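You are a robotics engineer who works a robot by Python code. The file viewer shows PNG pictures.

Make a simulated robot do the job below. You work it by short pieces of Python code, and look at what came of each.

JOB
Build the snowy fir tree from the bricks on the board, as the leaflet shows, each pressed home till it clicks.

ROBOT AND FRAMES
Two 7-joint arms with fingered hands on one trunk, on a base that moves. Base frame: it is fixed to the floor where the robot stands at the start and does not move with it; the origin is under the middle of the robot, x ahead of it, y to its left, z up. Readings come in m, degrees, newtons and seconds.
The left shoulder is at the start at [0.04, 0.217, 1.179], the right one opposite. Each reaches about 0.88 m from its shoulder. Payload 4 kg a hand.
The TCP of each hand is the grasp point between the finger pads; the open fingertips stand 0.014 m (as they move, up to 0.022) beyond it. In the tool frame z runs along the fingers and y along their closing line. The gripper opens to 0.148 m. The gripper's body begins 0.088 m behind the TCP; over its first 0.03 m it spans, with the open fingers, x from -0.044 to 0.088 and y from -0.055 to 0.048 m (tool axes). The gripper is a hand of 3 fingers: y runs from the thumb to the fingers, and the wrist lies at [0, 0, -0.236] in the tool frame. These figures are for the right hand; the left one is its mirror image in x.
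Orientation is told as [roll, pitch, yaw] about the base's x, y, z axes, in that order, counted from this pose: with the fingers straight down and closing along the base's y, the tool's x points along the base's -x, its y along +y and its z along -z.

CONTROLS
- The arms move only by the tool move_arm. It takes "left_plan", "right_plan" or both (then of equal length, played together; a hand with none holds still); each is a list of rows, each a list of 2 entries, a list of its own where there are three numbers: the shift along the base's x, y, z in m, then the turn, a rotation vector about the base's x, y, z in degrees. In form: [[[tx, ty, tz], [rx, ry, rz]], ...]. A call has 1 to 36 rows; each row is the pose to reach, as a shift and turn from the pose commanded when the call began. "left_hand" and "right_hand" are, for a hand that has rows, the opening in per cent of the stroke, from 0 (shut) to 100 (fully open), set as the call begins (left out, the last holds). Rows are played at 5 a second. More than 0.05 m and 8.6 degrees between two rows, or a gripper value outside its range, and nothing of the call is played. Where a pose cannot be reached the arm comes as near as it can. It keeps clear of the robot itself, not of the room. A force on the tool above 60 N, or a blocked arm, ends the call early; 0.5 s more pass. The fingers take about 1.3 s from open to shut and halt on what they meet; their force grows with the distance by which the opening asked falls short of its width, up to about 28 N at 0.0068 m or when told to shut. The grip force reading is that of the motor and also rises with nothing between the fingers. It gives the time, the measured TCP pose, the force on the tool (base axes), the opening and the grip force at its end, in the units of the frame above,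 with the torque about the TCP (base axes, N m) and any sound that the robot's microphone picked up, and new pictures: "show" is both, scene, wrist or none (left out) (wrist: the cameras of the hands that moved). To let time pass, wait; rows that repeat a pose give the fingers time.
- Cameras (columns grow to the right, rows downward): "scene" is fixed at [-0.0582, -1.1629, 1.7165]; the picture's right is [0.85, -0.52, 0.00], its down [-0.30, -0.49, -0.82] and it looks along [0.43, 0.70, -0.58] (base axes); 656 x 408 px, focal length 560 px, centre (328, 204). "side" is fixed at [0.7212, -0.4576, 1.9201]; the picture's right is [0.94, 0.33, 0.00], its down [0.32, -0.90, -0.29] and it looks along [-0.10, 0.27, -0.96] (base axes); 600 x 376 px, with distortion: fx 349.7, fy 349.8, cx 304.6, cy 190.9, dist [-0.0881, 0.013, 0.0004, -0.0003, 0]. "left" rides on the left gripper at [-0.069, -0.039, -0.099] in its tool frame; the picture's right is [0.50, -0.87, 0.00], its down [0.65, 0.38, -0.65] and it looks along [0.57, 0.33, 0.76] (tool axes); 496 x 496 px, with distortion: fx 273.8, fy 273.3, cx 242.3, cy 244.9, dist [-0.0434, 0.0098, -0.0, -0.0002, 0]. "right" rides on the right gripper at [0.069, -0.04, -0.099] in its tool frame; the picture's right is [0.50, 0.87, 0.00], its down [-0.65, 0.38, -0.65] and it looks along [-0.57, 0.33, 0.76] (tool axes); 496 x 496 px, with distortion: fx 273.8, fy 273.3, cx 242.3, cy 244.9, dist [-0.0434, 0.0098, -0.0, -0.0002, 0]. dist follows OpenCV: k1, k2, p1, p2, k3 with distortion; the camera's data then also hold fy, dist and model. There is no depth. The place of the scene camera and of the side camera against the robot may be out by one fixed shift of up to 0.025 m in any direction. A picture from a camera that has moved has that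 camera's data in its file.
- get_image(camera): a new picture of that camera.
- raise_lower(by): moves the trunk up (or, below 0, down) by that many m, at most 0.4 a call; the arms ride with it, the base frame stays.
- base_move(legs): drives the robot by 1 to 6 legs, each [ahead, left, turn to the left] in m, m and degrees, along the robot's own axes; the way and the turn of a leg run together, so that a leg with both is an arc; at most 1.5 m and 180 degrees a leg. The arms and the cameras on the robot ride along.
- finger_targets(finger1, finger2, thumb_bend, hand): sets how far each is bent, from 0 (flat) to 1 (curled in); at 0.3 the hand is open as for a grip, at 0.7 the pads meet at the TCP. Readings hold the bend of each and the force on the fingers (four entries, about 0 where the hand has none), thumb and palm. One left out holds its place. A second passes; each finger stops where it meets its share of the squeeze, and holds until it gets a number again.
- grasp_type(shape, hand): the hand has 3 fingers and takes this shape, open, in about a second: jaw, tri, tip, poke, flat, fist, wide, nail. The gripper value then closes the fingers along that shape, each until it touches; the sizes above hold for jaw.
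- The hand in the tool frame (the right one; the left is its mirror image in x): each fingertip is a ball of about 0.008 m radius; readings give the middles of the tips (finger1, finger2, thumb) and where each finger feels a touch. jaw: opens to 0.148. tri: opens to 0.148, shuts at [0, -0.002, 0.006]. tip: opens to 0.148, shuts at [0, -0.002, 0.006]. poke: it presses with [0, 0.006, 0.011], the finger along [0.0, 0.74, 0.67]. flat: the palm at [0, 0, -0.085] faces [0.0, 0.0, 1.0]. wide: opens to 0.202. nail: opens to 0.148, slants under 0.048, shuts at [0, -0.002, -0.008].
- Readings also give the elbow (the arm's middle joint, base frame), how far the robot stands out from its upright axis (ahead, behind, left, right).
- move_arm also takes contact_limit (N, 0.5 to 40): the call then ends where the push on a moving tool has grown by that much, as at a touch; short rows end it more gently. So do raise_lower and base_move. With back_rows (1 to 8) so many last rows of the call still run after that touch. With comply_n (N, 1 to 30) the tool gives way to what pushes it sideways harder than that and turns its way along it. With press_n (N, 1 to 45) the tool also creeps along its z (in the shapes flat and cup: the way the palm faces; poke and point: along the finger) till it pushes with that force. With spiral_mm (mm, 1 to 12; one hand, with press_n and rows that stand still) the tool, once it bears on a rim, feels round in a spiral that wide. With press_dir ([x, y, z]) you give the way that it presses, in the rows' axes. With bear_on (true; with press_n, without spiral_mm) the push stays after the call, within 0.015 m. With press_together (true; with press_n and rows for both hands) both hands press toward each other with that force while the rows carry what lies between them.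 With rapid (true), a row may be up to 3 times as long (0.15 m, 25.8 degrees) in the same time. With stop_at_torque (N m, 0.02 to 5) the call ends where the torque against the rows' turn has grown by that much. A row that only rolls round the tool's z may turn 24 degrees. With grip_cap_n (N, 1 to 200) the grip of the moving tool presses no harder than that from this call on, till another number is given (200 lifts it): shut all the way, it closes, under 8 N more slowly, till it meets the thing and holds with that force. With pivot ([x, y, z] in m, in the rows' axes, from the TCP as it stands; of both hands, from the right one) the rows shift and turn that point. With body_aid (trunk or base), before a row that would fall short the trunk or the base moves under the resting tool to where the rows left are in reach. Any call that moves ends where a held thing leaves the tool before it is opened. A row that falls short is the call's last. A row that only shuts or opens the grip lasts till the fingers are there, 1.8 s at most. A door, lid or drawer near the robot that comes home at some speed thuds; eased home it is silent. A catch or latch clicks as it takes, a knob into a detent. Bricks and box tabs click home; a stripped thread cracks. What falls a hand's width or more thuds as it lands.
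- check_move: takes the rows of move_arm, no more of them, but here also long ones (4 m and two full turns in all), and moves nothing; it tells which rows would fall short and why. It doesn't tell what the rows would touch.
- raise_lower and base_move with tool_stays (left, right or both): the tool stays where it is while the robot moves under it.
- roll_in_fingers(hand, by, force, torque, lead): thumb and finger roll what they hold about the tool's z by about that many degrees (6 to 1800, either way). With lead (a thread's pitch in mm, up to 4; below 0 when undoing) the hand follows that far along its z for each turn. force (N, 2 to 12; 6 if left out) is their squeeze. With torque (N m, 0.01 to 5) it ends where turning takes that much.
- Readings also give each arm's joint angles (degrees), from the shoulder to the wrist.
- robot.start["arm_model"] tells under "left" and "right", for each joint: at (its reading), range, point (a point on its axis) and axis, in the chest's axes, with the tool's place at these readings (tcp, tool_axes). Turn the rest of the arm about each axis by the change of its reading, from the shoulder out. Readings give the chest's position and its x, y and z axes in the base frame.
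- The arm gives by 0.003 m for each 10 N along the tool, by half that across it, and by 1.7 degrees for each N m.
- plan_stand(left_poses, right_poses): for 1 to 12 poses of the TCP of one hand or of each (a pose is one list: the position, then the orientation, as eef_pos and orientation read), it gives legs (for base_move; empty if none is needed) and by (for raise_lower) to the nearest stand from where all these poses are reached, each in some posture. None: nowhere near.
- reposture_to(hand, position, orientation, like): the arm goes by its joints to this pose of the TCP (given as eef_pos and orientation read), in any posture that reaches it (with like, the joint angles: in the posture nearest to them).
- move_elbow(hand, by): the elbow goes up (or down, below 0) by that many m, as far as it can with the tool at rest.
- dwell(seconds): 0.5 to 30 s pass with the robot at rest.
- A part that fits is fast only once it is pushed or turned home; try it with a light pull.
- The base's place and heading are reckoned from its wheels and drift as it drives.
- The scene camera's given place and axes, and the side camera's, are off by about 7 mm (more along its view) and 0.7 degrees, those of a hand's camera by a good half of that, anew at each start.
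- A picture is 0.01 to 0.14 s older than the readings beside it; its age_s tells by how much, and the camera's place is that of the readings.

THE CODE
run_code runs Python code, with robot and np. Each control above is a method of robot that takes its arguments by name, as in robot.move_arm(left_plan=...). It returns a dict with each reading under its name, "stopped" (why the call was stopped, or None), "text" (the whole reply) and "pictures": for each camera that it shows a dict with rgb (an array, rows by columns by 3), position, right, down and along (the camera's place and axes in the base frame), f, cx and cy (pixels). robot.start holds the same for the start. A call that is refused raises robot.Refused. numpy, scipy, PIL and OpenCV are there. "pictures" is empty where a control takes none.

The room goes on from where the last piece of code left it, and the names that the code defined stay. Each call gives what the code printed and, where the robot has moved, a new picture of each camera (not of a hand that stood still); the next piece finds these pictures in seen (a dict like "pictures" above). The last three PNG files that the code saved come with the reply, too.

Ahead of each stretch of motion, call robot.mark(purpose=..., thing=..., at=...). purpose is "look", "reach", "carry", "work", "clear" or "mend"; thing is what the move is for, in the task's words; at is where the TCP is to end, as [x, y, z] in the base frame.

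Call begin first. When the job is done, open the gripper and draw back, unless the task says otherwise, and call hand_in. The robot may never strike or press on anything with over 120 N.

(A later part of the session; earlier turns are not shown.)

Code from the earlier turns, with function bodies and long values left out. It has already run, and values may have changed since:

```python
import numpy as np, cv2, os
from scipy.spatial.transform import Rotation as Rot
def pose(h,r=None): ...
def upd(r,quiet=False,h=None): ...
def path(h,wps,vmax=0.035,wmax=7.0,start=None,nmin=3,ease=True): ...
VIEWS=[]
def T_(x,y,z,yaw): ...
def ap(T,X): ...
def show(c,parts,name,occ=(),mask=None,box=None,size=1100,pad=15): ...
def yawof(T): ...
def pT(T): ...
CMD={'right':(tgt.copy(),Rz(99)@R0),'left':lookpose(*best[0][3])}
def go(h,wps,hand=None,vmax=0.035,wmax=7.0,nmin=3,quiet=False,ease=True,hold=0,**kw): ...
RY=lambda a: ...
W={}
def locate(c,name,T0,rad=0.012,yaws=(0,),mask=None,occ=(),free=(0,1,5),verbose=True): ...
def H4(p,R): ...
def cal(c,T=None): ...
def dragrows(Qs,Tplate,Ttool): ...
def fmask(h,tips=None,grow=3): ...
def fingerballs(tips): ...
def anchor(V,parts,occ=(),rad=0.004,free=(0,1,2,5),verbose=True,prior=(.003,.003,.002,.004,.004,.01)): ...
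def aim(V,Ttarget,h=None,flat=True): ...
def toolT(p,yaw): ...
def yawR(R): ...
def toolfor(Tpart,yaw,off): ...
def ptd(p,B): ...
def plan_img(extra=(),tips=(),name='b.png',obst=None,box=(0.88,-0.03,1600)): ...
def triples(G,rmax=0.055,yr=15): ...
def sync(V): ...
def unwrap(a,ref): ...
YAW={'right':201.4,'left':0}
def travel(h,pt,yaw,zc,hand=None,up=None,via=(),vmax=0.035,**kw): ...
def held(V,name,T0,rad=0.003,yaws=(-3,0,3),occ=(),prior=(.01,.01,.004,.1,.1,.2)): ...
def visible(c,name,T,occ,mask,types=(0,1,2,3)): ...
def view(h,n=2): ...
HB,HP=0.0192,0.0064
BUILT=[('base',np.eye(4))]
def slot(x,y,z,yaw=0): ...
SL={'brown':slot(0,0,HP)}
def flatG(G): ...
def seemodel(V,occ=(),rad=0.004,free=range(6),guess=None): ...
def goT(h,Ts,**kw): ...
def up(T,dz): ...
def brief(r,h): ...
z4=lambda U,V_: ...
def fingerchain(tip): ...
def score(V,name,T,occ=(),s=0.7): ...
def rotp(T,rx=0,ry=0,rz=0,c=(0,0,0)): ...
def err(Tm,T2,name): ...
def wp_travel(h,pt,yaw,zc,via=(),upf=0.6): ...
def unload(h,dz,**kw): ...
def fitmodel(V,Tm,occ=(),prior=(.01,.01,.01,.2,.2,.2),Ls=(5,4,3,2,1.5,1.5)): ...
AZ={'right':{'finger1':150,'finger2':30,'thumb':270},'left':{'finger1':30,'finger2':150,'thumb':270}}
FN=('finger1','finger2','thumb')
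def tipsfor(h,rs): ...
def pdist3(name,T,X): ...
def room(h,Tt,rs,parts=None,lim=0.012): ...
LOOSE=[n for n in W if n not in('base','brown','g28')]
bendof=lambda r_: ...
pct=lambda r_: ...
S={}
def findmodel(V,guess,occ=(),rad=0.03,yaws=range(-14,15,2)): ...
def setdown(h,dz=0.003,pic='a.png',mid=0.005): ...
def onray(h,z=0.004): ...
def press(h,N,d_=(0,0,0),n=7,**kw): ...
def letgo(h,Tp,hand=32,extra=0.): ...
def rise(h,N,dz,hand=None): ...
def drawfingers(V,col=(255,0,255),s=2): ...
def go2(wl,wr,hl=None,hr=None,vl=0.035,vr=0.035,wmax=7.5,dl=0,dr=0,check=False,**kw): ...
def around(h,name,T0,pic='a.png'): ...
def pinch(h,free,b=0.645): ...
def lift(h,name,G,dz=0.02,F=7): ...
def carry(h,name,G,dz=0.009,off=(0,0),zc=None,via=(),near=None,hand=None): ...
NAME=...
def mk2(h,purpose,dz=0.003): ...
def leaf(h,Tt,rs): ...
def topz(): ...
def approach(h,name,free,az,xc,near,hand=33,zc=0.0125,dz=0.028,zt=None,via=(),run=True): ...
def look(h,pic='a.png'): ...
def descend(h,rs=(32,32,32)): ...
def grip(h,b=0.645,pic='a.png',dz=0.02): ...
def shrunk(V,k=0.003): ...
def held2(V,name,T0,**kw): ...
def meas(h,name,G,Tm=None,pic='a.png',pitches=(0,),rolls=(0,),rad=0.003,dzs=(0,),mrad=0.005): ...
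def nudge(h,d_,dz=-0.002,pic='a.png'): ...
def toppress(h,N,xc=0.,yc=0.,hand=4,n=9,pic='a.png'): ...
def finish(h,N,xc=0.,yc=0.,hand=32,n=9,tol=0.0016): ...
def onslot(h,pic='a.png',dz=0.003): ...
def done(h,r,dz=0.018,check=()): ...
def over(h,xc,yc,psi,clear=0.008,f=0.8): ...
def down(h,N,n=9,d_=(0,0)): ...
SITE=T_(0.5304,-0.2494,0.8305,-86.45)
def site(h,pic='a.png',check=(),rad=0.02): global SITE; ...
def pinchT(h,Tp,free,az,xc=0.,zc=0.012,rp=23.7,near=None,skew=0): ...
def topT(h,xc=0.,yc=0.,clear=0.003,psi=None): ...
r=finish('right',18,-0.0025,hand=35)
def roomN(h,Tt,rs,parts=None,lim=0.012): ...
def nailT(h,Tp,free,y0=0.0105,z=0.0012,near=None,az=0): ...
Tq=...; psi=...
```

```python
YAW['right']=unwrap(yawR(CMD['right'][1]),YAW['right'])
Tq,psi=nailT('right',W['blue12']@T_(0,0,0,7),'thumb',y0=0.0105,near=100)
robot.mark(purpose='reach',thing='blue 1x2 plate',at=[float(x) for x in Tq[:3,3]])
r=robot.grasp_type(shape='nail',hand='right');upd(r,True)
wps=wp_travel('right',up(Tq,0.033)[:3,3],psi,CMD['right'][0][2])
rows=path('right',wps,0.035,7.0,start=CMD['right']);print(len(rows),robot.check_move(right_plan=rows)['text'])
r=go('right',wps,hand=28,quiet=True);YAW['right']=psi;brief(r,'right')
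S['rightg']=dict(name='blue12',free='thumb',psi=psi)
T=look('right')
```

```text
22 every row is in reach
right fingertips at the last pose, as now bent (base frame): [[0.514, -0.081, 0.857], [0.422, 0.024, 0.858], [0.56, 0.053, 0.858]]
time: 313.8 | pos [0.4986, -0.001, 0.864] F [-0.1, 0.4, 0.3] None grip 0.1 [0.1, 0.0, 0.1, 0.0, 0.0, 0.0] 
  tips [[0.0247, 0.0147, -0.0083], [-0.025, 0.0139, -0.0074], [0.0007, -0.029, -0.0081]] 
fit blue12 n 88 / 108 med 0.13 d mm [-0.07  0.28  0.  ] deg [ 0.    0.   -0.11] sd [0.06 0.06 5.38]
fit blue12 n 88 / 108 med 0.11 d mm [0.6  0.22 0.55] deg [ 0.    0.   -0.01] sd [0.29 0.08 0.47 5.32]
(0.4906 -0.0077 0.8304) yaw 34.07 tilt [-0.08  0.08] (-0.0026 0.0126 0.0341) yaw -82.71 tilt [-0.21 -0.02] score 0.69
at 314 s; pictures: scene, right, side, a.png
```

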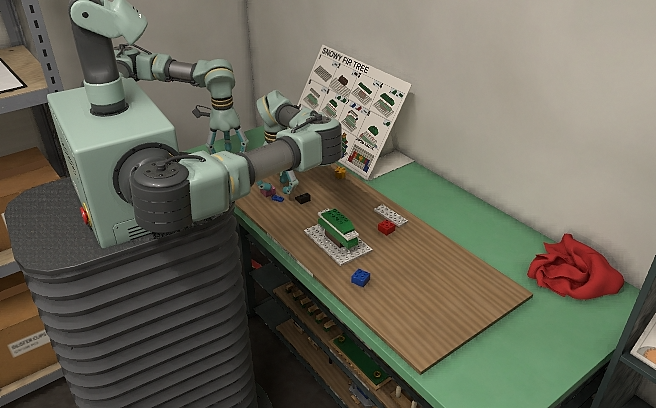

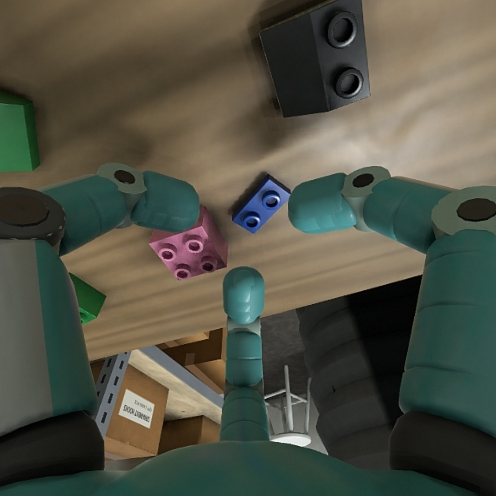

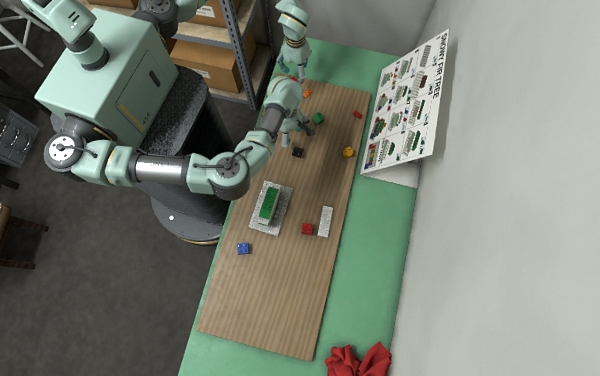

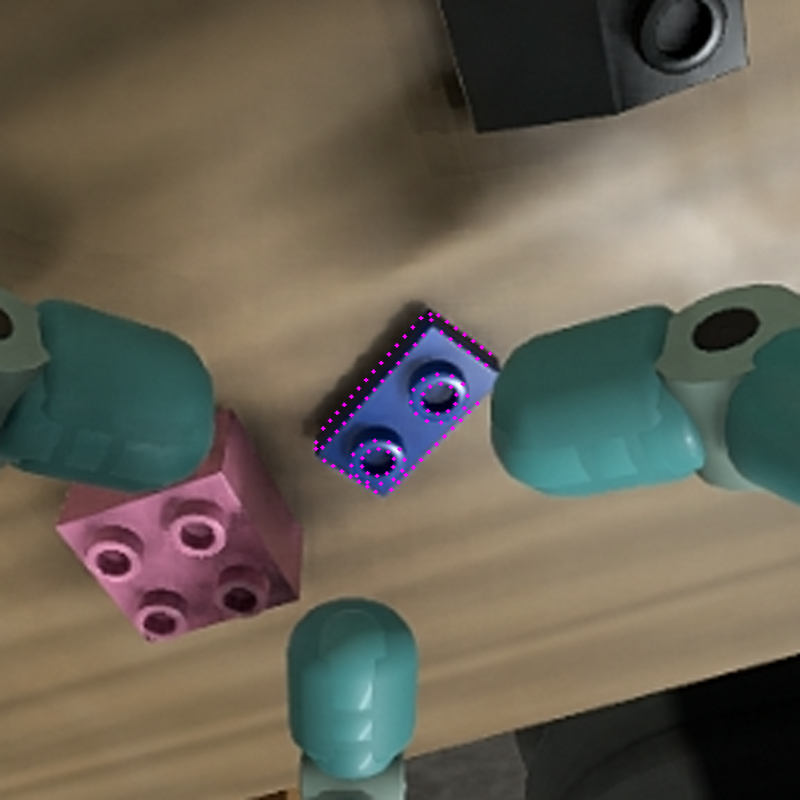

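```python
V=cal(VIEWS[-1]);Tk=locate(V,'pink',W['pink'],rad=0.004,mask=V['mask'],yaws=(-2,0,2));print(pT(Tk))
Tq,psi=nailT('right',T@T_(0,0,0,7),'thumb',y0=0.0105,near=130,z=0.003);print(roomN('right',Tq,(29,29,29),[('blue12',T),('pink',Tk)]))
r=goT('right',[up(Tq,0.022),Tq],vmax=0.008,quiet=True,contact_limit=3);brief(r,'right')
V,T=around('right','blue12',T)
```

```text
fit pink n 137 / 162 med 0.19 d mm [ 0.12 -0.15  0.  ] deg [ 0.    0.   -0.67] sd [0.06 0.05 3.87]
(0.4815 0.0370 0.8298) yaw 2.77 tilt [-0.08  0.08]
[('finger1', 'blue12', 1.7), ('finger2', 'blue12', 0.5), ('finger2', 'pink', -0.3)]
time: 315.8 | pos [0.4958, -0.0004, 0.832] F [-0.8, 1.2, 1.3] None grip 0.1 [0.0, 0.1, 0.1, 0.0, 0.0, 0.0] 
  tips [[0.0247, 0.0147, -0.0083], [-0.025, 0.0139, -0.0074], [0.0007, -0.029, -0.0081]] 
fit blue12 n 79 / 96 med 0.20 d mm [ 0.11 -0.33  0.44] deg [0.   0.   0.03] sd [0.33 0.1  0.39 5.51]
(0.4905 -0.0075 0.8308) yaw 34.10 tilt [-0.08  0.08] (0.0006 0.0112 0.0019) yaw -83.31 tilt [-0.19 -0.09] 0.66
[[-0.7, -24.3, 10.1], [-5.7, 25.1, 9.4], [39.9, 4.6, 10.0]]
at 316 s; pictures: scene, right, side, a.png
```

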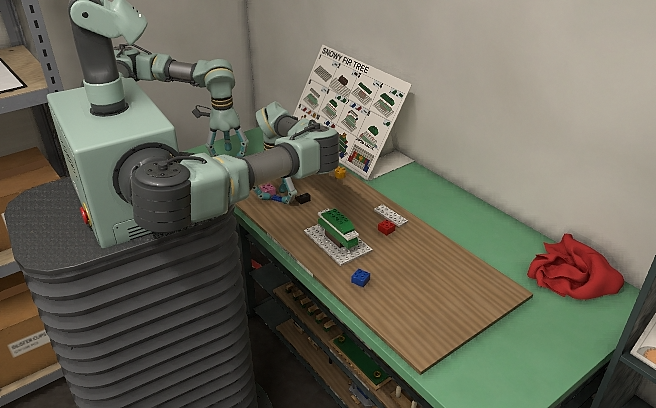

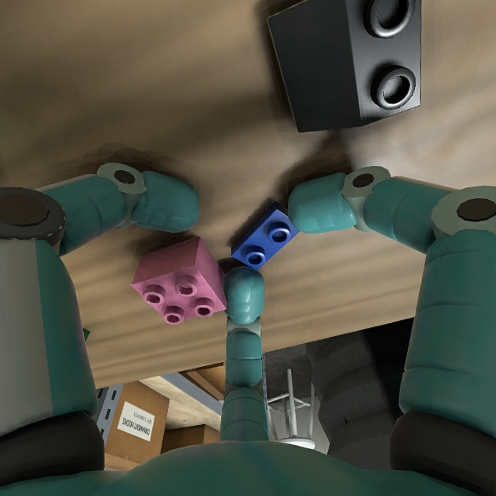

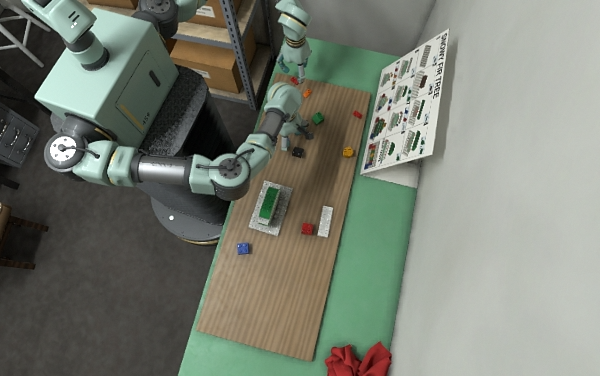

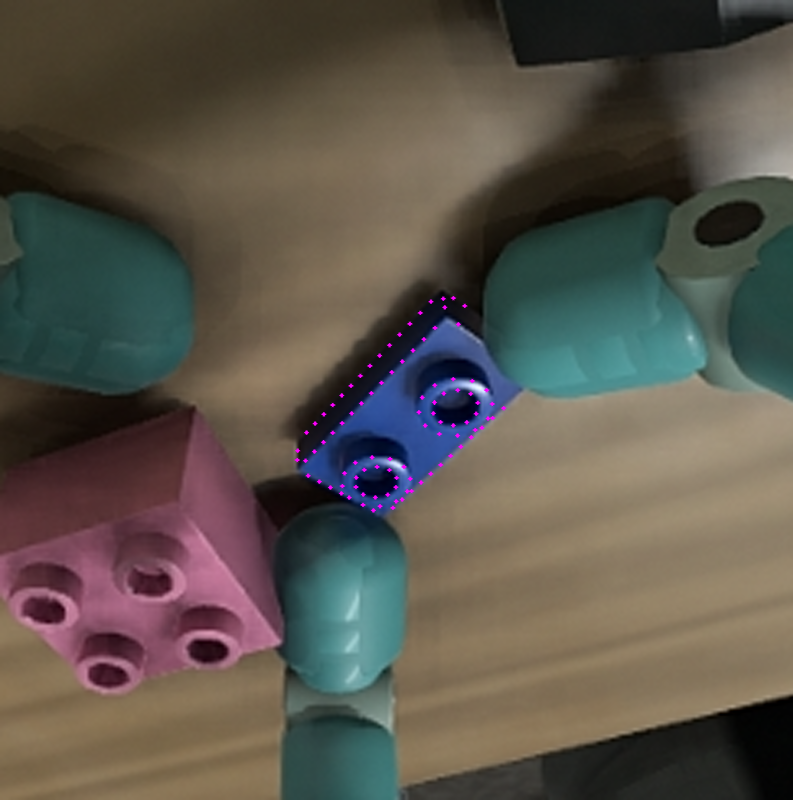

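```python
r=robot.move_arm(right_plan=[[[0,0,0],[0,0,0]]]*4,right_hand=0,press_n=2.5,grip_cap_n=5);upd(r,True);brief(r,'right');print(r['right_width'])
V=view('right');sync(V);T,G=held2(V,'blue12',T,rad=0.007,yaws=(-10,-5,0,5,10))
show(V,[('blue12',T)],'a.png',mask=V['mask'],pad=60,size=900);
```

```text
time: 320.1 | pos [0.4948, 0.001, 0.8318] F [1.4, 0.1, 1.5] [0.15, -0.15, 2.66] grip 5.6 [4.3, 3.5, 0.1, 0.0, 1.2, 0.1] 
  tips [[0.0231, 0.0122, -0.0097], [-0.0219, 0.0109, -0.0089], [0.0001, -0.0061, -0.0101]] [[0.0162, 0.0131, -0.0035], [-0.0149, 0.0117, -0.0033], [0.0003, 0.0001, -0.006]]
0.0182
[np.float64(0.65)]
blue12 (0.4887 -0.0045 0.8295) yaw 35.97 tilt [ 0.44 -0.82] | in tool (-0.0013 0.0097 0.0019) yaw -85.22 tilt [0.84 0.17]
tips on part [[-0.4, -24.3, 12.0], [-2.9, 20.6, 10.5], [15.9, 0.1, 12.0]]
at 320 s; pictures: scene, right, side, a.png
```

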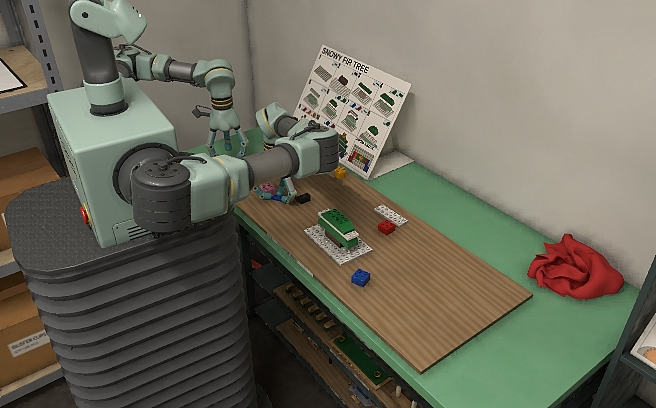

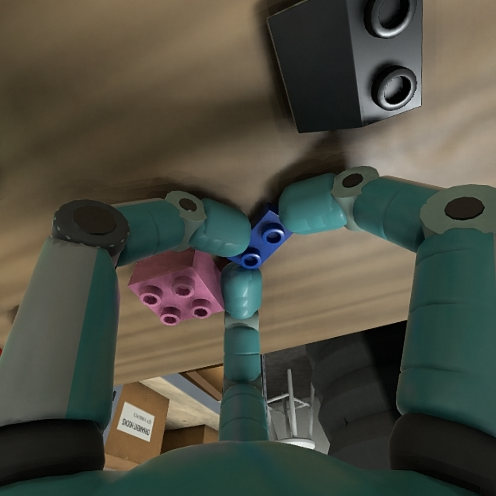

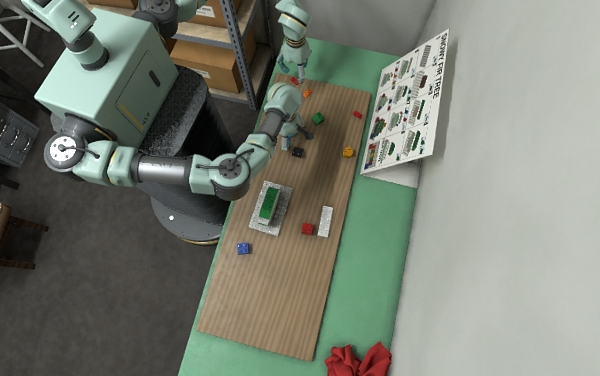

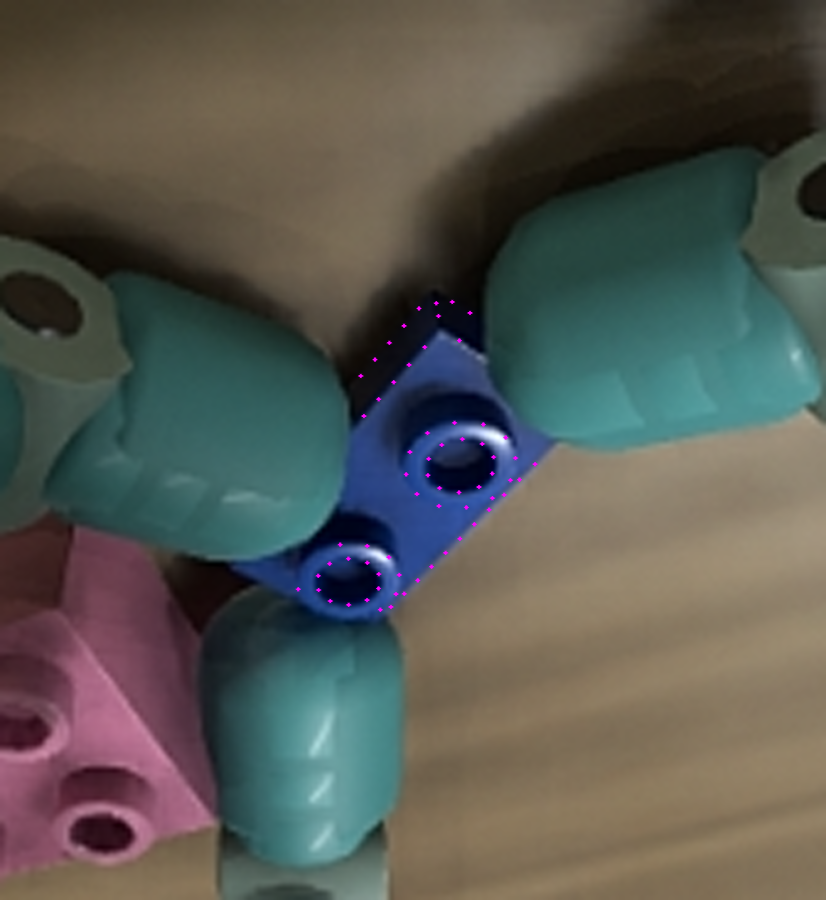

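```python
robot.mark(purpose='carry',thing='blue 1x2 plate',at=[float(x) for x in V['Tt'][:3,3]+[0,0,0.03]])
r=goT('right',[up(V['Tt'],0.012)],vmax=0.006,quiet=True);brief(r,'right');print(r['right_width'])
V=view('right');sync(V);T,G2=held2(V,'blue12',V['Tt']@G,pitches=(-30,-15,0,15,30),dzs=(0,-0.004,-0.011),rad=0.006,yaws=(-5,0,5))
show(V,[('blue12',T)],'a.png',mask=V['mask'],pad=60,size=900);
```

```text
time: 321.6 | pos [0.4956, -0.0013, 0.8432] F [-0.1, -0.5, -0.4] None grip 5.0 [4.0, 4.0, 0.1, 0.0, 1.0, 0.0] 
  tips [[0.0216, 0.0126, -0.0092], [-0.0225, 0.011, -0.0073], [0.0001, -0.0058, -0.0089]] [[0.0159, 0.013, -0.0029], [-0.0164, 0.0116, -0.0023], [-0.0006, 0.0002, -0.0051]]
0.0171
[np.float64(0.72), np.float64(0.72), np.float64(0.72), np.float64(0.72), np.float64(0.4)]
blue12 (0.4894 -0.0051 0.8407) yaw 34.90 tilt [2.59 1.81] | in tool (-0.0010 0.0097 0.0021) yaw -84.10 tilt [ 0.22 -3.23]
tips on part [[-1.2, -22.8, 11.2], [-4.1, 21.2, 9.2], [14.9, 0.5, 11.8]]
at 322 s; pictures: scene, right, side, a.png
```

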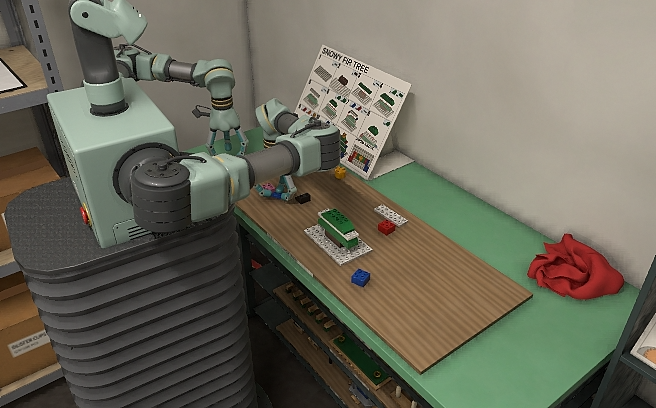

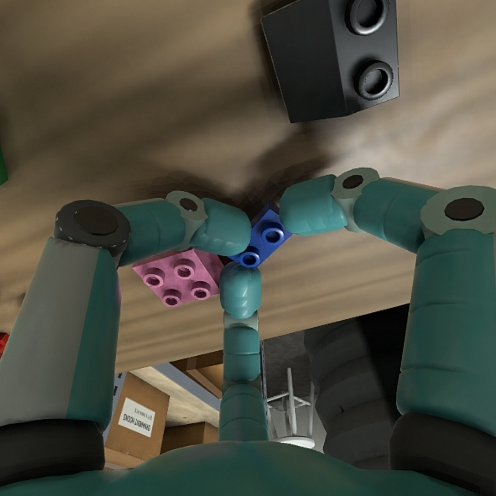

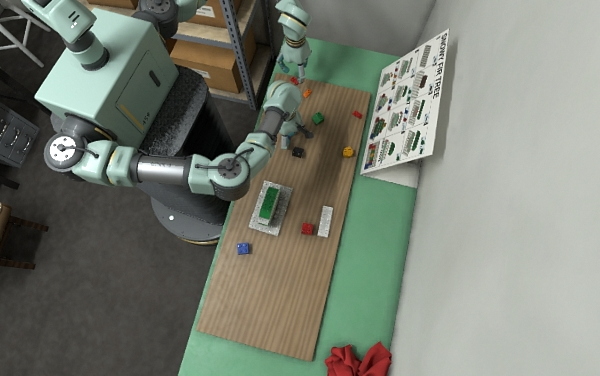

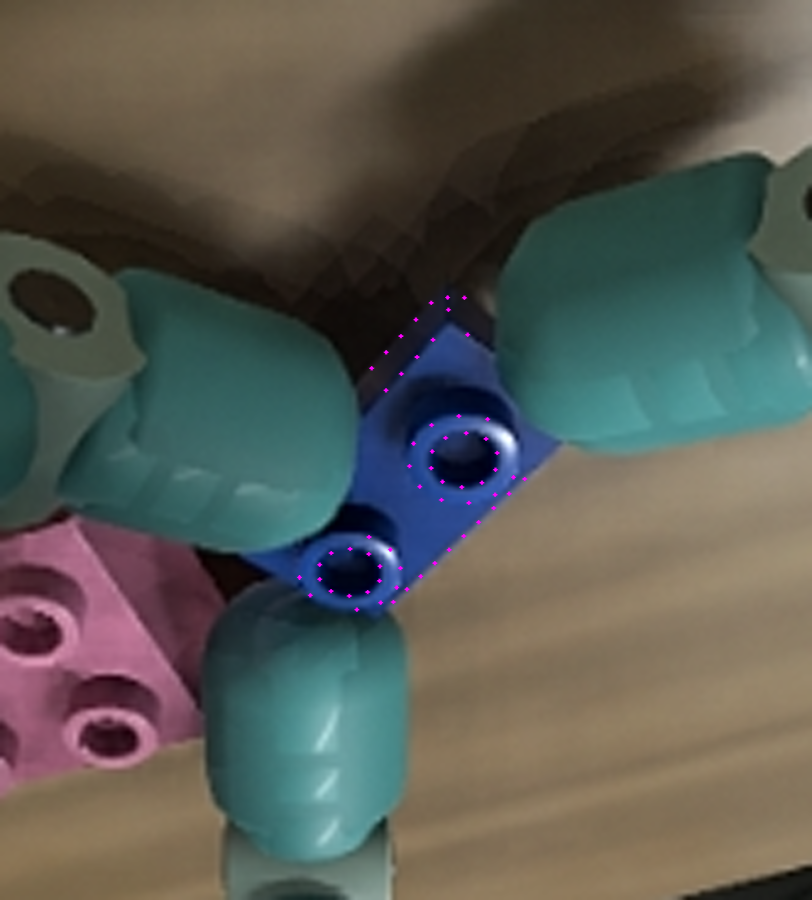

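```python
G=G2
r=carry('right','blue12',G,dz=0.009,off=(0.005,0))
s=meas('right','blue12',G,mrad=0.006,rad=0.003,pitches=(-10,0,10))
```

```text
22 rows, yaw 131 -> 9 zc 0.925 every row is in reach
time: 326.4 | pos [0.5334, -0.3211, 0.9005] F [-0.1, 0.5, -0.4] None grip 5.2 [3.8, 3.5, 0.1, 0.0, 1.1, 0.0] 
  tips [[0.0216, 0.0126, -0.0092], [-0.0225, 0.011, -0.0073], [-0.0003, -0.0059, -0.0105]] [[0.0161, 0.0141, -0.0016], [-0.0159, 0.0137, -0.0019], [-0.0025, -0.0004, -0.0045]]
fit base n 806 / 897 med 0.23 d mm [-0.45 -0.16  0.35] deg [-0.2   0.06 -0.04] sd [0.06 0.05 0.07 1.1  1.02 0.84]
model (0.5310 -0.2509 0.8309) yaw -87.06 tilt [0.06 0.2 ]
[np.float64(0.72), np.float64(0.72), np.float64(0.72)]
blue12 (0.5313 -0.3107 0.8982) yaw -85.37 tilt [ 1.97 -1.28] | in tool (-0.0005 0.0096 0.0018) yaw -85.38 tilt [-1.19 -5.01]
tips on part [[-2.2, -22.5, 10.2], [-4.0, 21.6, 9.4], [14.3, 0.7, 13.6]]
off slot (0.0041 -0.0029 0.0096) yaw 1.69 tilt [1.57 1.83]
at 326 s; pictures: scene, right, side, a.png
```

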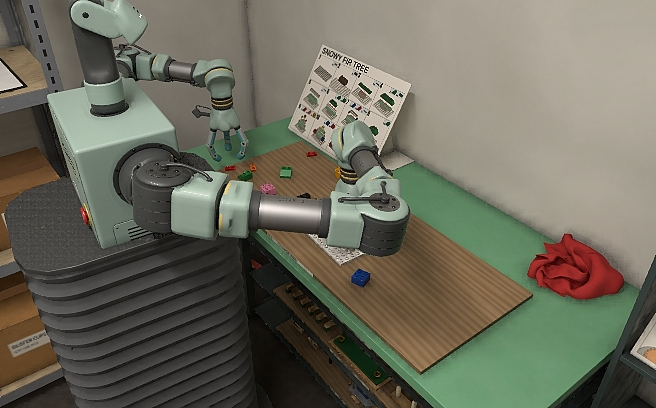

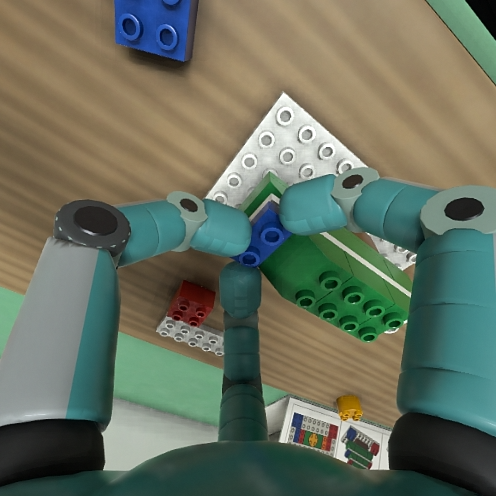

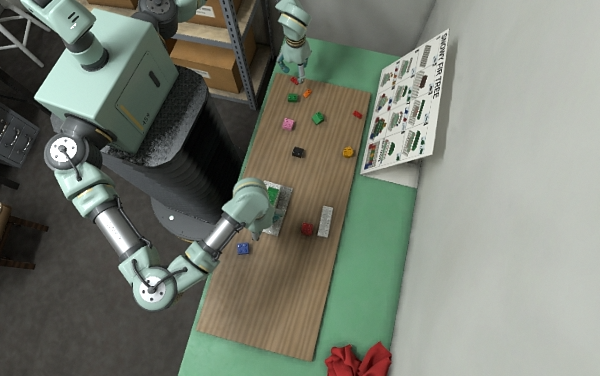

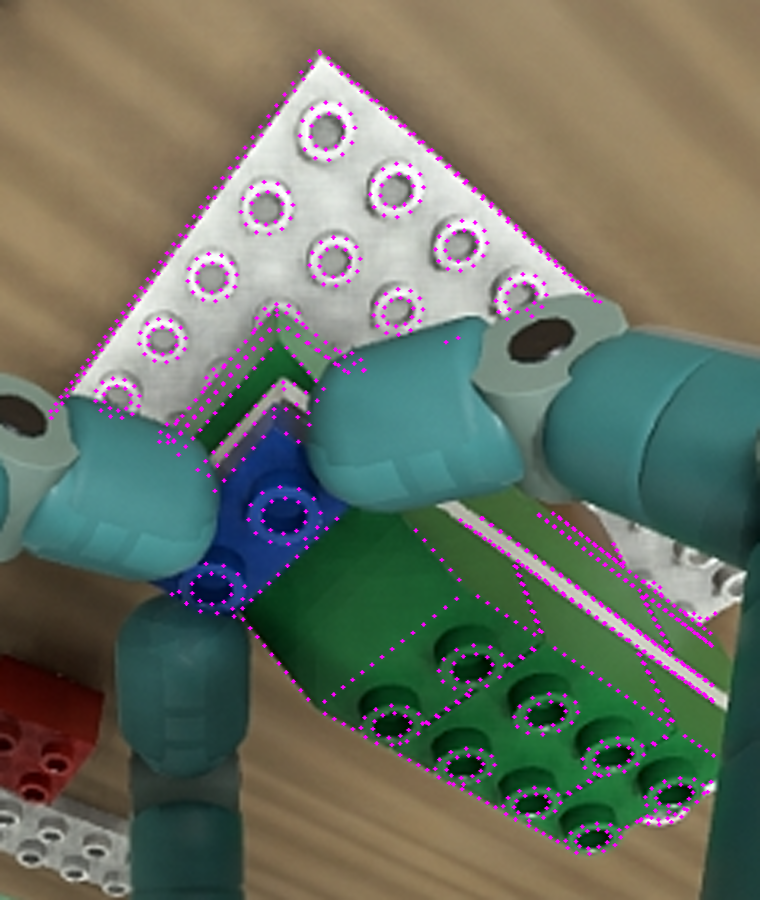

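```python
Gm=s['G'].copy();Gm[:3,:3]=Rot.from_matrix([s['G'][:3,:3],s['G'][:3,:3],G[:3,:3]]).mean().as_matrix();s['G']=Gm
mk2('right','carry');s=setdown('right',dz=0.0025);d_=onray('right',0.0035)
```

```text
time: 327.8 | pos [0.5345, -0.3185, 0.897] F [-0.4, -0.6, 2.5] None grip 4.8 [4.0, 4.5, 0.1, 0.0, 1.8, 0.1] 
  tips [[0.0227, 0.0127, -0.009], [-0.0216, 0.0104, -0.0088], [-0.0003, -0.0048, -0.0095]] [[0.016, 0.0129, -0.0024], [-0.0152, 0.0118, -0.0013], [-0.0026, 0.0001, -0.0039]]
fit base n 778 / 850 med 0.24 d mm [-0.66 -0.72  1.47] deg [ 0.06  0.   -0.11] sd [0.07 0.04 0.07 1.02 1.03 0.87]
model (0.5311 -0.2508 0.8323) yaw -87.18 tilt [0.06 0.14]
[np.float64(0.74)]
blue12 (0.5328 -0.3079 0.8946) yaw -85.12 tilt [0.87 0.54] | in tool (0.0001 0.0093 0.0012) yaw -87.19 tilt [-1.56 -3.92]
tips on part [[-2.9, -23.0, 9.3], [-2.8, 21.3, 10.4], [13.4, 0.7, 11.6]]
off slot (0.0013 -0.0012 0.0045) yaw 2.05 tilt [-0.35  0.83]
on ray [ 0.82 -0.5   3.5 ]
at 328 s; pictures: scene, right, side, a.png
```

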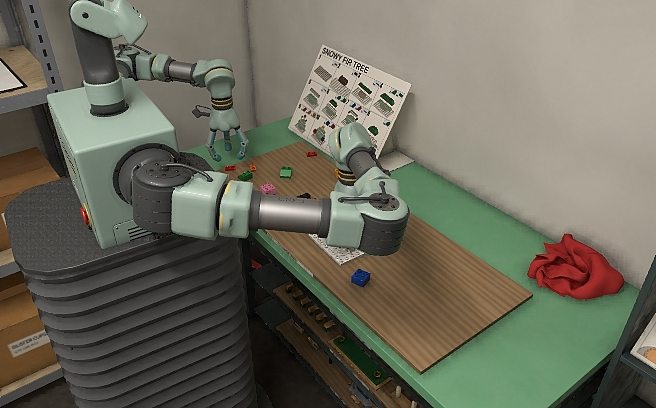

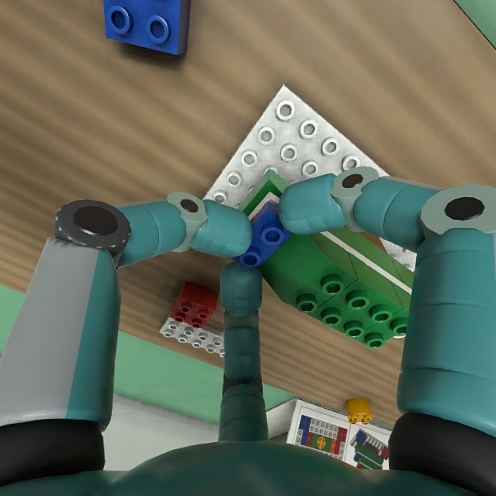

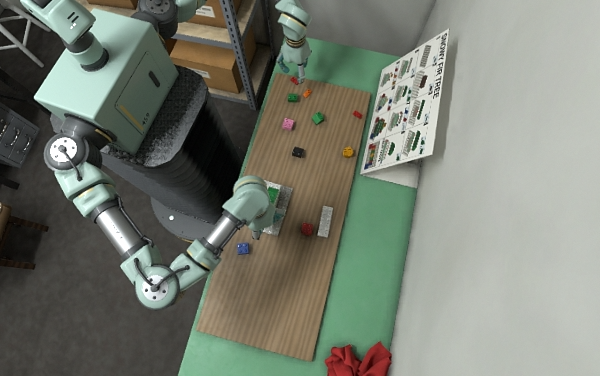

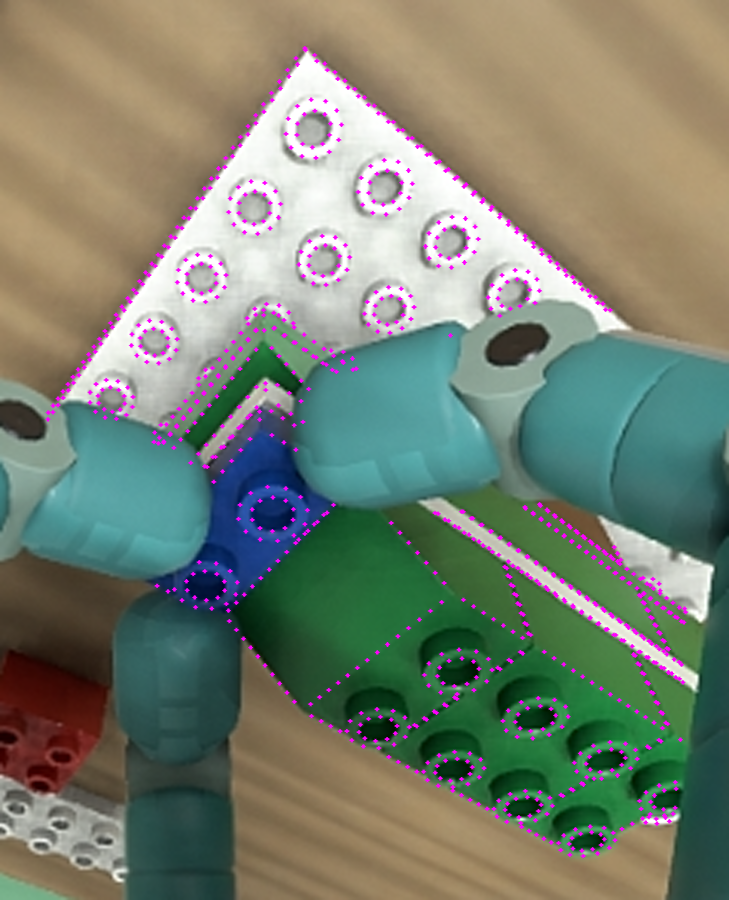

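```python
d_=onray('right',0.004);s=nudge('right',d_,dz=-0.0015);onray('right',0.0032);
```

```text
on ray [ 1.07 -0.84  4.  ]
time: 328.7 | pos [0.535, -0.3178, 0.894] F [-0.3, -1.1, 6.1] None grip 5.4 [4.7, 5.3, 0.0, 0.1, 2.5, 0.0] 
  tips [[0.0222, 0.0115, -0.009], [-0.0222, 0.0114, -0.0091], [-0.0003, -0.0048, -0.0095]] [[0.0159, 0.012, -0.0031], [-0.0152, 0.0125, -0.0028], [-0.0013, 0.0007, -0.0046]]
fit base n 728 / 786 med 0.25 d mm [ 0.1  -0.09 -1.24] deg [0.04 0.18 0.07] sd [0.07 0.04 0.07 1.06 1.08 0.96]
model (0.5292 -0.2510 0.8311) yaw -87.11 tilt [0.25 0.11]
[np.float64(0.71)]
blue12 (0.5312 -0.3081 0.8936) yaw -85.67 tilt [ 1.35 -1.72] | in tool (0.0006 0.0091 0.0000) yaw -88.50 tilt [-1.77 -6.14]
tips on part [[-2.8, -22.0, 8.0], [-3.8, 22.4, 9.5], [12.8, 0.9, 11.0]]
off slot (0.0012 -0.0011 0.0048) yaw 1.45 tilt [1.88 1.01]
on ray [ 0.47 -0.    3.2 ]
at 329 s; pictures: scene, side, a.png
```

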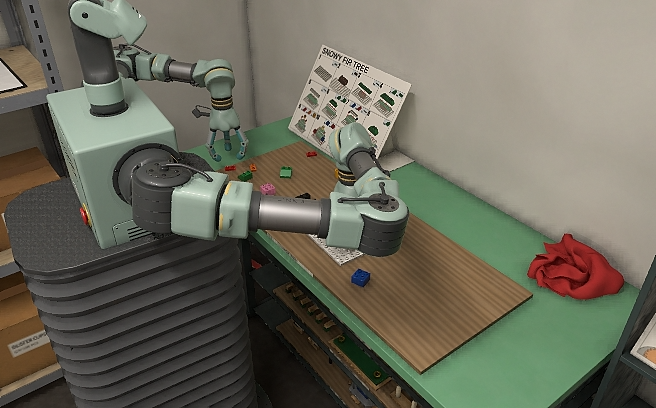

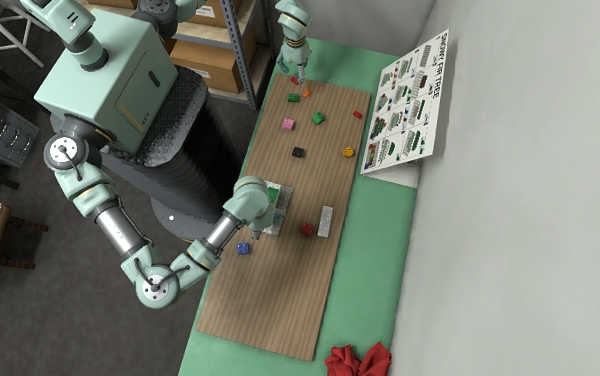

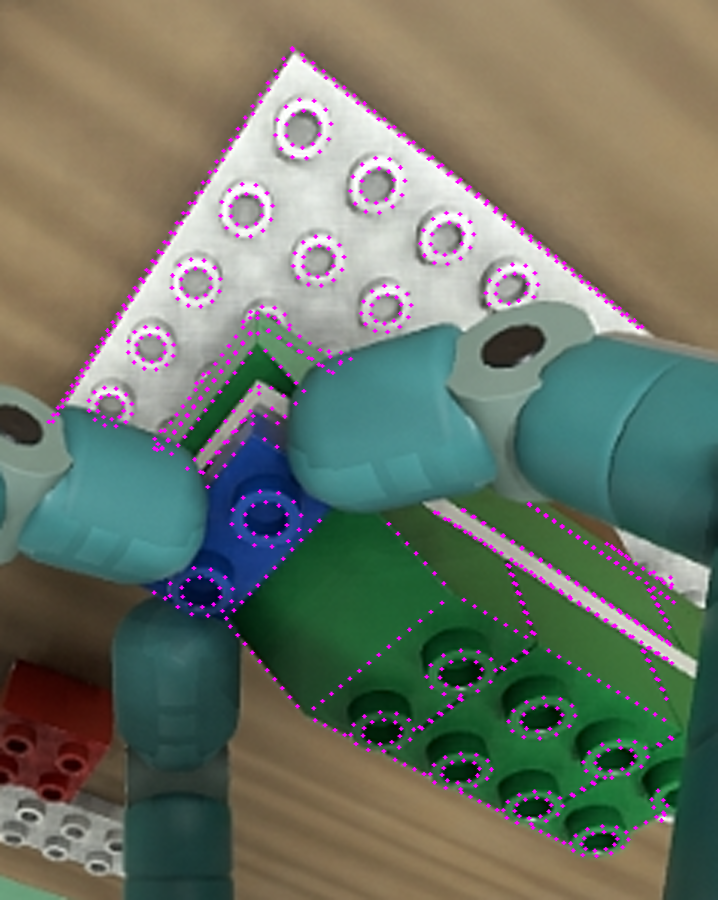

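```python
mk2('right','work',0);r=press('right',10,n=5)
s=meas('right','blue12',s['G'],Tm=s['Tm'],dzs=(0,0.002),rad=0.003);onray('right',0.0);
```

```text
time: 329.9 | heard: click | pos [0.5339, -0.3158, 0.89] F [0.1, -2.4, 6.8] [-0.25, -1.37, 4.99] grip 4.3 [4.2, 4.5, 0.1, 0.1, 5.0, 0.0] 
  tips [[0.0222, 0.0115, -0.009], [-0.0219, 0.0106, -0.0088], [-0.0001, -0.0061, -0.0116]] [[0.0159, 0.0119, -0.0034], [-0.0155, 0.0123, -0.003], [-0.0016, 0.0005, -0.0048]]
fit base n 692 / 763 med 0.24 d mm [-0.01 -0.28  1.15] deg [ 0.02 -0.19 -0.07] sd [0.07 0.04 0.07 0.98 1.04 0.94]
model (0.5306 -0.2517 0.8322) yaw -87.18 tilt [0.06 0.09]
[np.float64(0.81), np.float64(0.8)]
blue12 (0.5339 -0.3072 0.8894) yaw -87.55 tilt [-0.41 -0.59] | in tool (-0.0008 0.0098 0.0007) yaw -86.55 tilt [-0.31 -4.89]
tips on part [[-1.2, -23.1, 9.4], [-2.9, 20.9, 9.5], [14.8, 0.1, 13.6]]
off slot (-0.0004 0.0004 -0.0005) yaw -0.37 tilt [ 0.65 -0.5 ]
on ray [-0.1   0.07  0.  ]
at 330 s; pictures: scene, right, side, a.png
```

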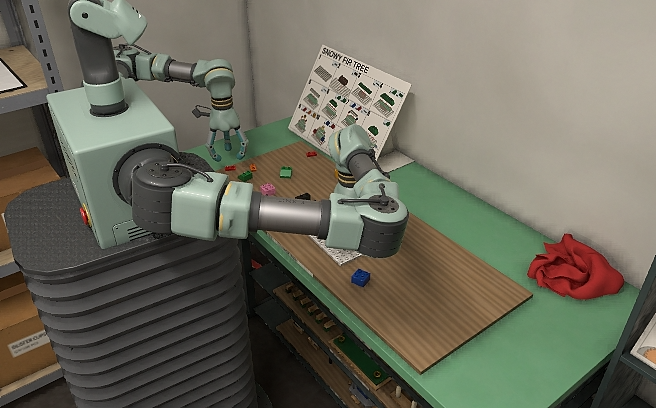

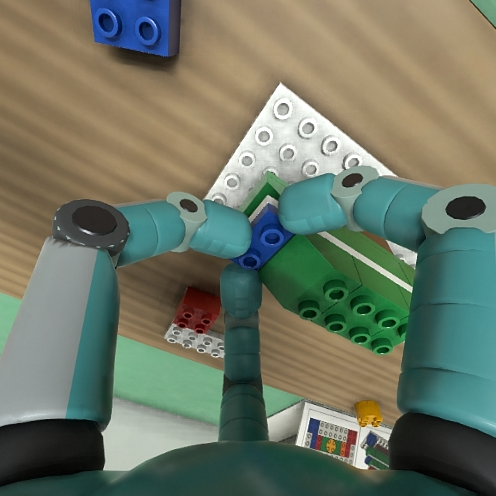

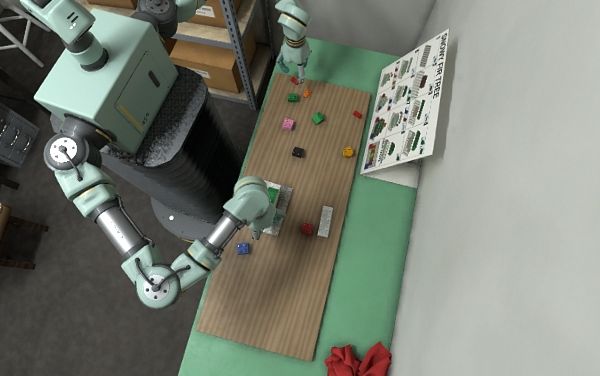

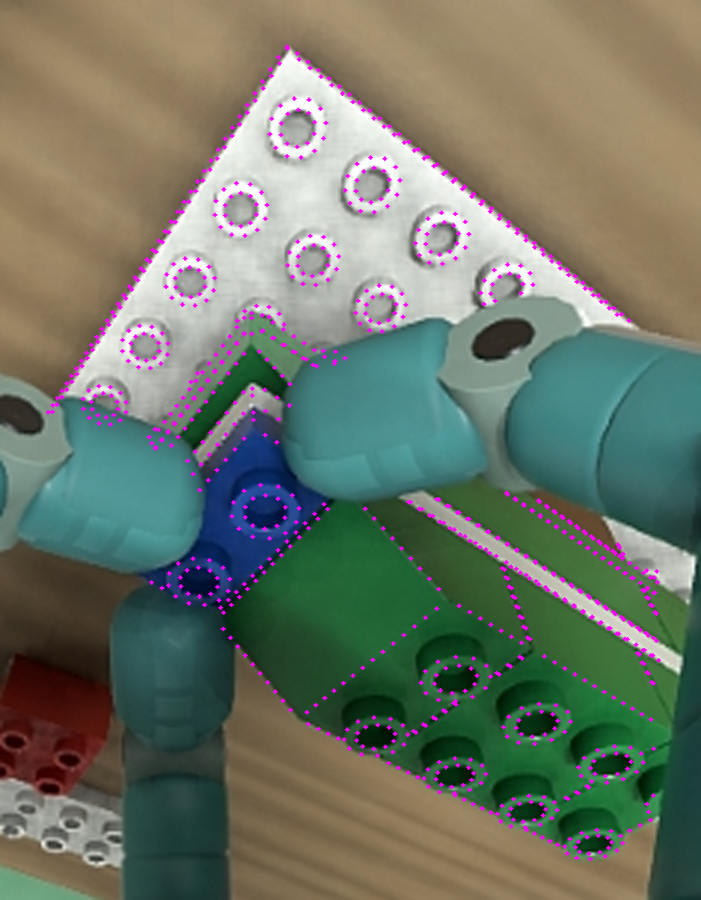

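```python
def unnail(h,F,hand=35,dz=0.032):
    name=S[h]['name'];robot.mark(purpose='clear',thing=NAME[name],at=[float(x) for x in CMD[h][0]+[0,0,dz]])
    r=robot.move_arm(**{h+'_plan':[[[0,0,0.0004*F],[0,0,0]]]*2,h+'_hand':hand},grip_cap_n=200);upd(r,True);brief(r,h);CMD[h]=(pose(h)[0],CMD[h][1])
    V=view(h);Tm=seemodel(V,guess=S[h]['Tm'],occ=[(name,S[h]['Tm']@SL[name])]);mv=np.linalg.norm((Tm[:3,3]-S[h]['Tm'][:3,3])[:2])
    if max(r[h+'_finger forces'])>0.8 or mv>0.004: print('STUCK?');return None
    p0,Ra=CMD[h];r=go(h,[(p0+[0,0,dz],Ra)],vmax=0.016,quiet=True);brief(r,h);return r
r=unnail('right',7)
if r: BUILT.append(('blue12',SL['blue12']));LOOSE.remove('blue12');V,Tm=site('right',check=('blue12',))
YAW['right']=unwrap(yawR(CMD['right'][1]),YAW['right'])
def rel(h,T_t,yaw=None):
    p0,Ra=pose(h);return [list(map(float,T_t[:3,3]-p0)),list(map(float,np.degrees(Rot.from_matrix(T_t[:3,:3]@Ra.T).as_rotvec())))]
Tw=toolfor(W['w26'],yawof(W['w26']),(0,-0.0085,0.04));Tq,psi=nailT('left',up(SITE@SL['red12a'],0.003),'thumb',near=180)
print(yawof(W['w26']),psi,roomN('right',toolfor(W['w26'],yawof(W['w26']),(0,-0.0085,0.002)),(35,35,35)))
print(robot.check_move(right_plan=[rel('right',Tw)]*2,left_plan=[rel('left',up(H4(*pose('left')),0.05)),rel('left',Tq)])['text'])
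```

```text
time: 330.9 | pos [0.5335, -0.3165, 0.8891] F [1.1, -0.3, 0.3] None grip 0.0 [0.0, 0.0, 0.1, 0.0, 0.0, 0.1] 
  tips [[0.0346, 0.0187, 0.0011], [-0.033, 0.0195, 0.0003], [-0.0009, -0.0274, -0.0068]] 
fit base n 847 / 956 med 0.27 d mm [ 0.51  0.43 -0.64] deg [-0.14  0.07 -0.05] sd [0.07 0.04 0.06 0.9  0.92 0.86]
model (0.5317 -0.2525 0.8316) yaw -87.23 tilt [0.13 0.23]
time: 332.6 | pos [0.535, -0.318, 0.9225] F [0.6, -0.6, -1.1] None grip 0.1 [0.1, 0.0, 0.1, 0.0, 0.0, 0.0] 
  tips [[0.0304, 0.0166, -0.006], [-0.0287, 0.0174, -0.0043], [0.0, -0.0339, -0.0059]] 
fit base n 1159 / 1254 med 0.20 d mm [-0.24 -0.05  0.51] deg [-0.04  0.12 -0.1 ] sd [0.05 0.04 0.06 0.66 0.74 0.59]
model (0.5306 -0.2514 0.8310) yaw -87.13 tilt [0.12 0.04]
score 0.76
blue12 dz mm 0.00 score 0.81
97.87243419497499 182.8741522481559 [('finger1', 'red22', -13.1), ('finger1', 'w26', 1.5), ('finger2', 'w26', 1.5), ('thumb', 'w26', 2.7)]
every row is in reach
left fingertips at the last pose, as now bent (base frame): [[0.499, -0.205, 0.885], [0.557, -0.202, 0.885], [0.526, -0.152, 0.885]]
right fingertips at the last pose, as now bent (base frame): [[0.685, -0.267, 0.875], [0.677, -0.209, 0.874], [0.731, -0.231, 0.875]]
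at 333 s; pictures: scene, right, side, a.png
```

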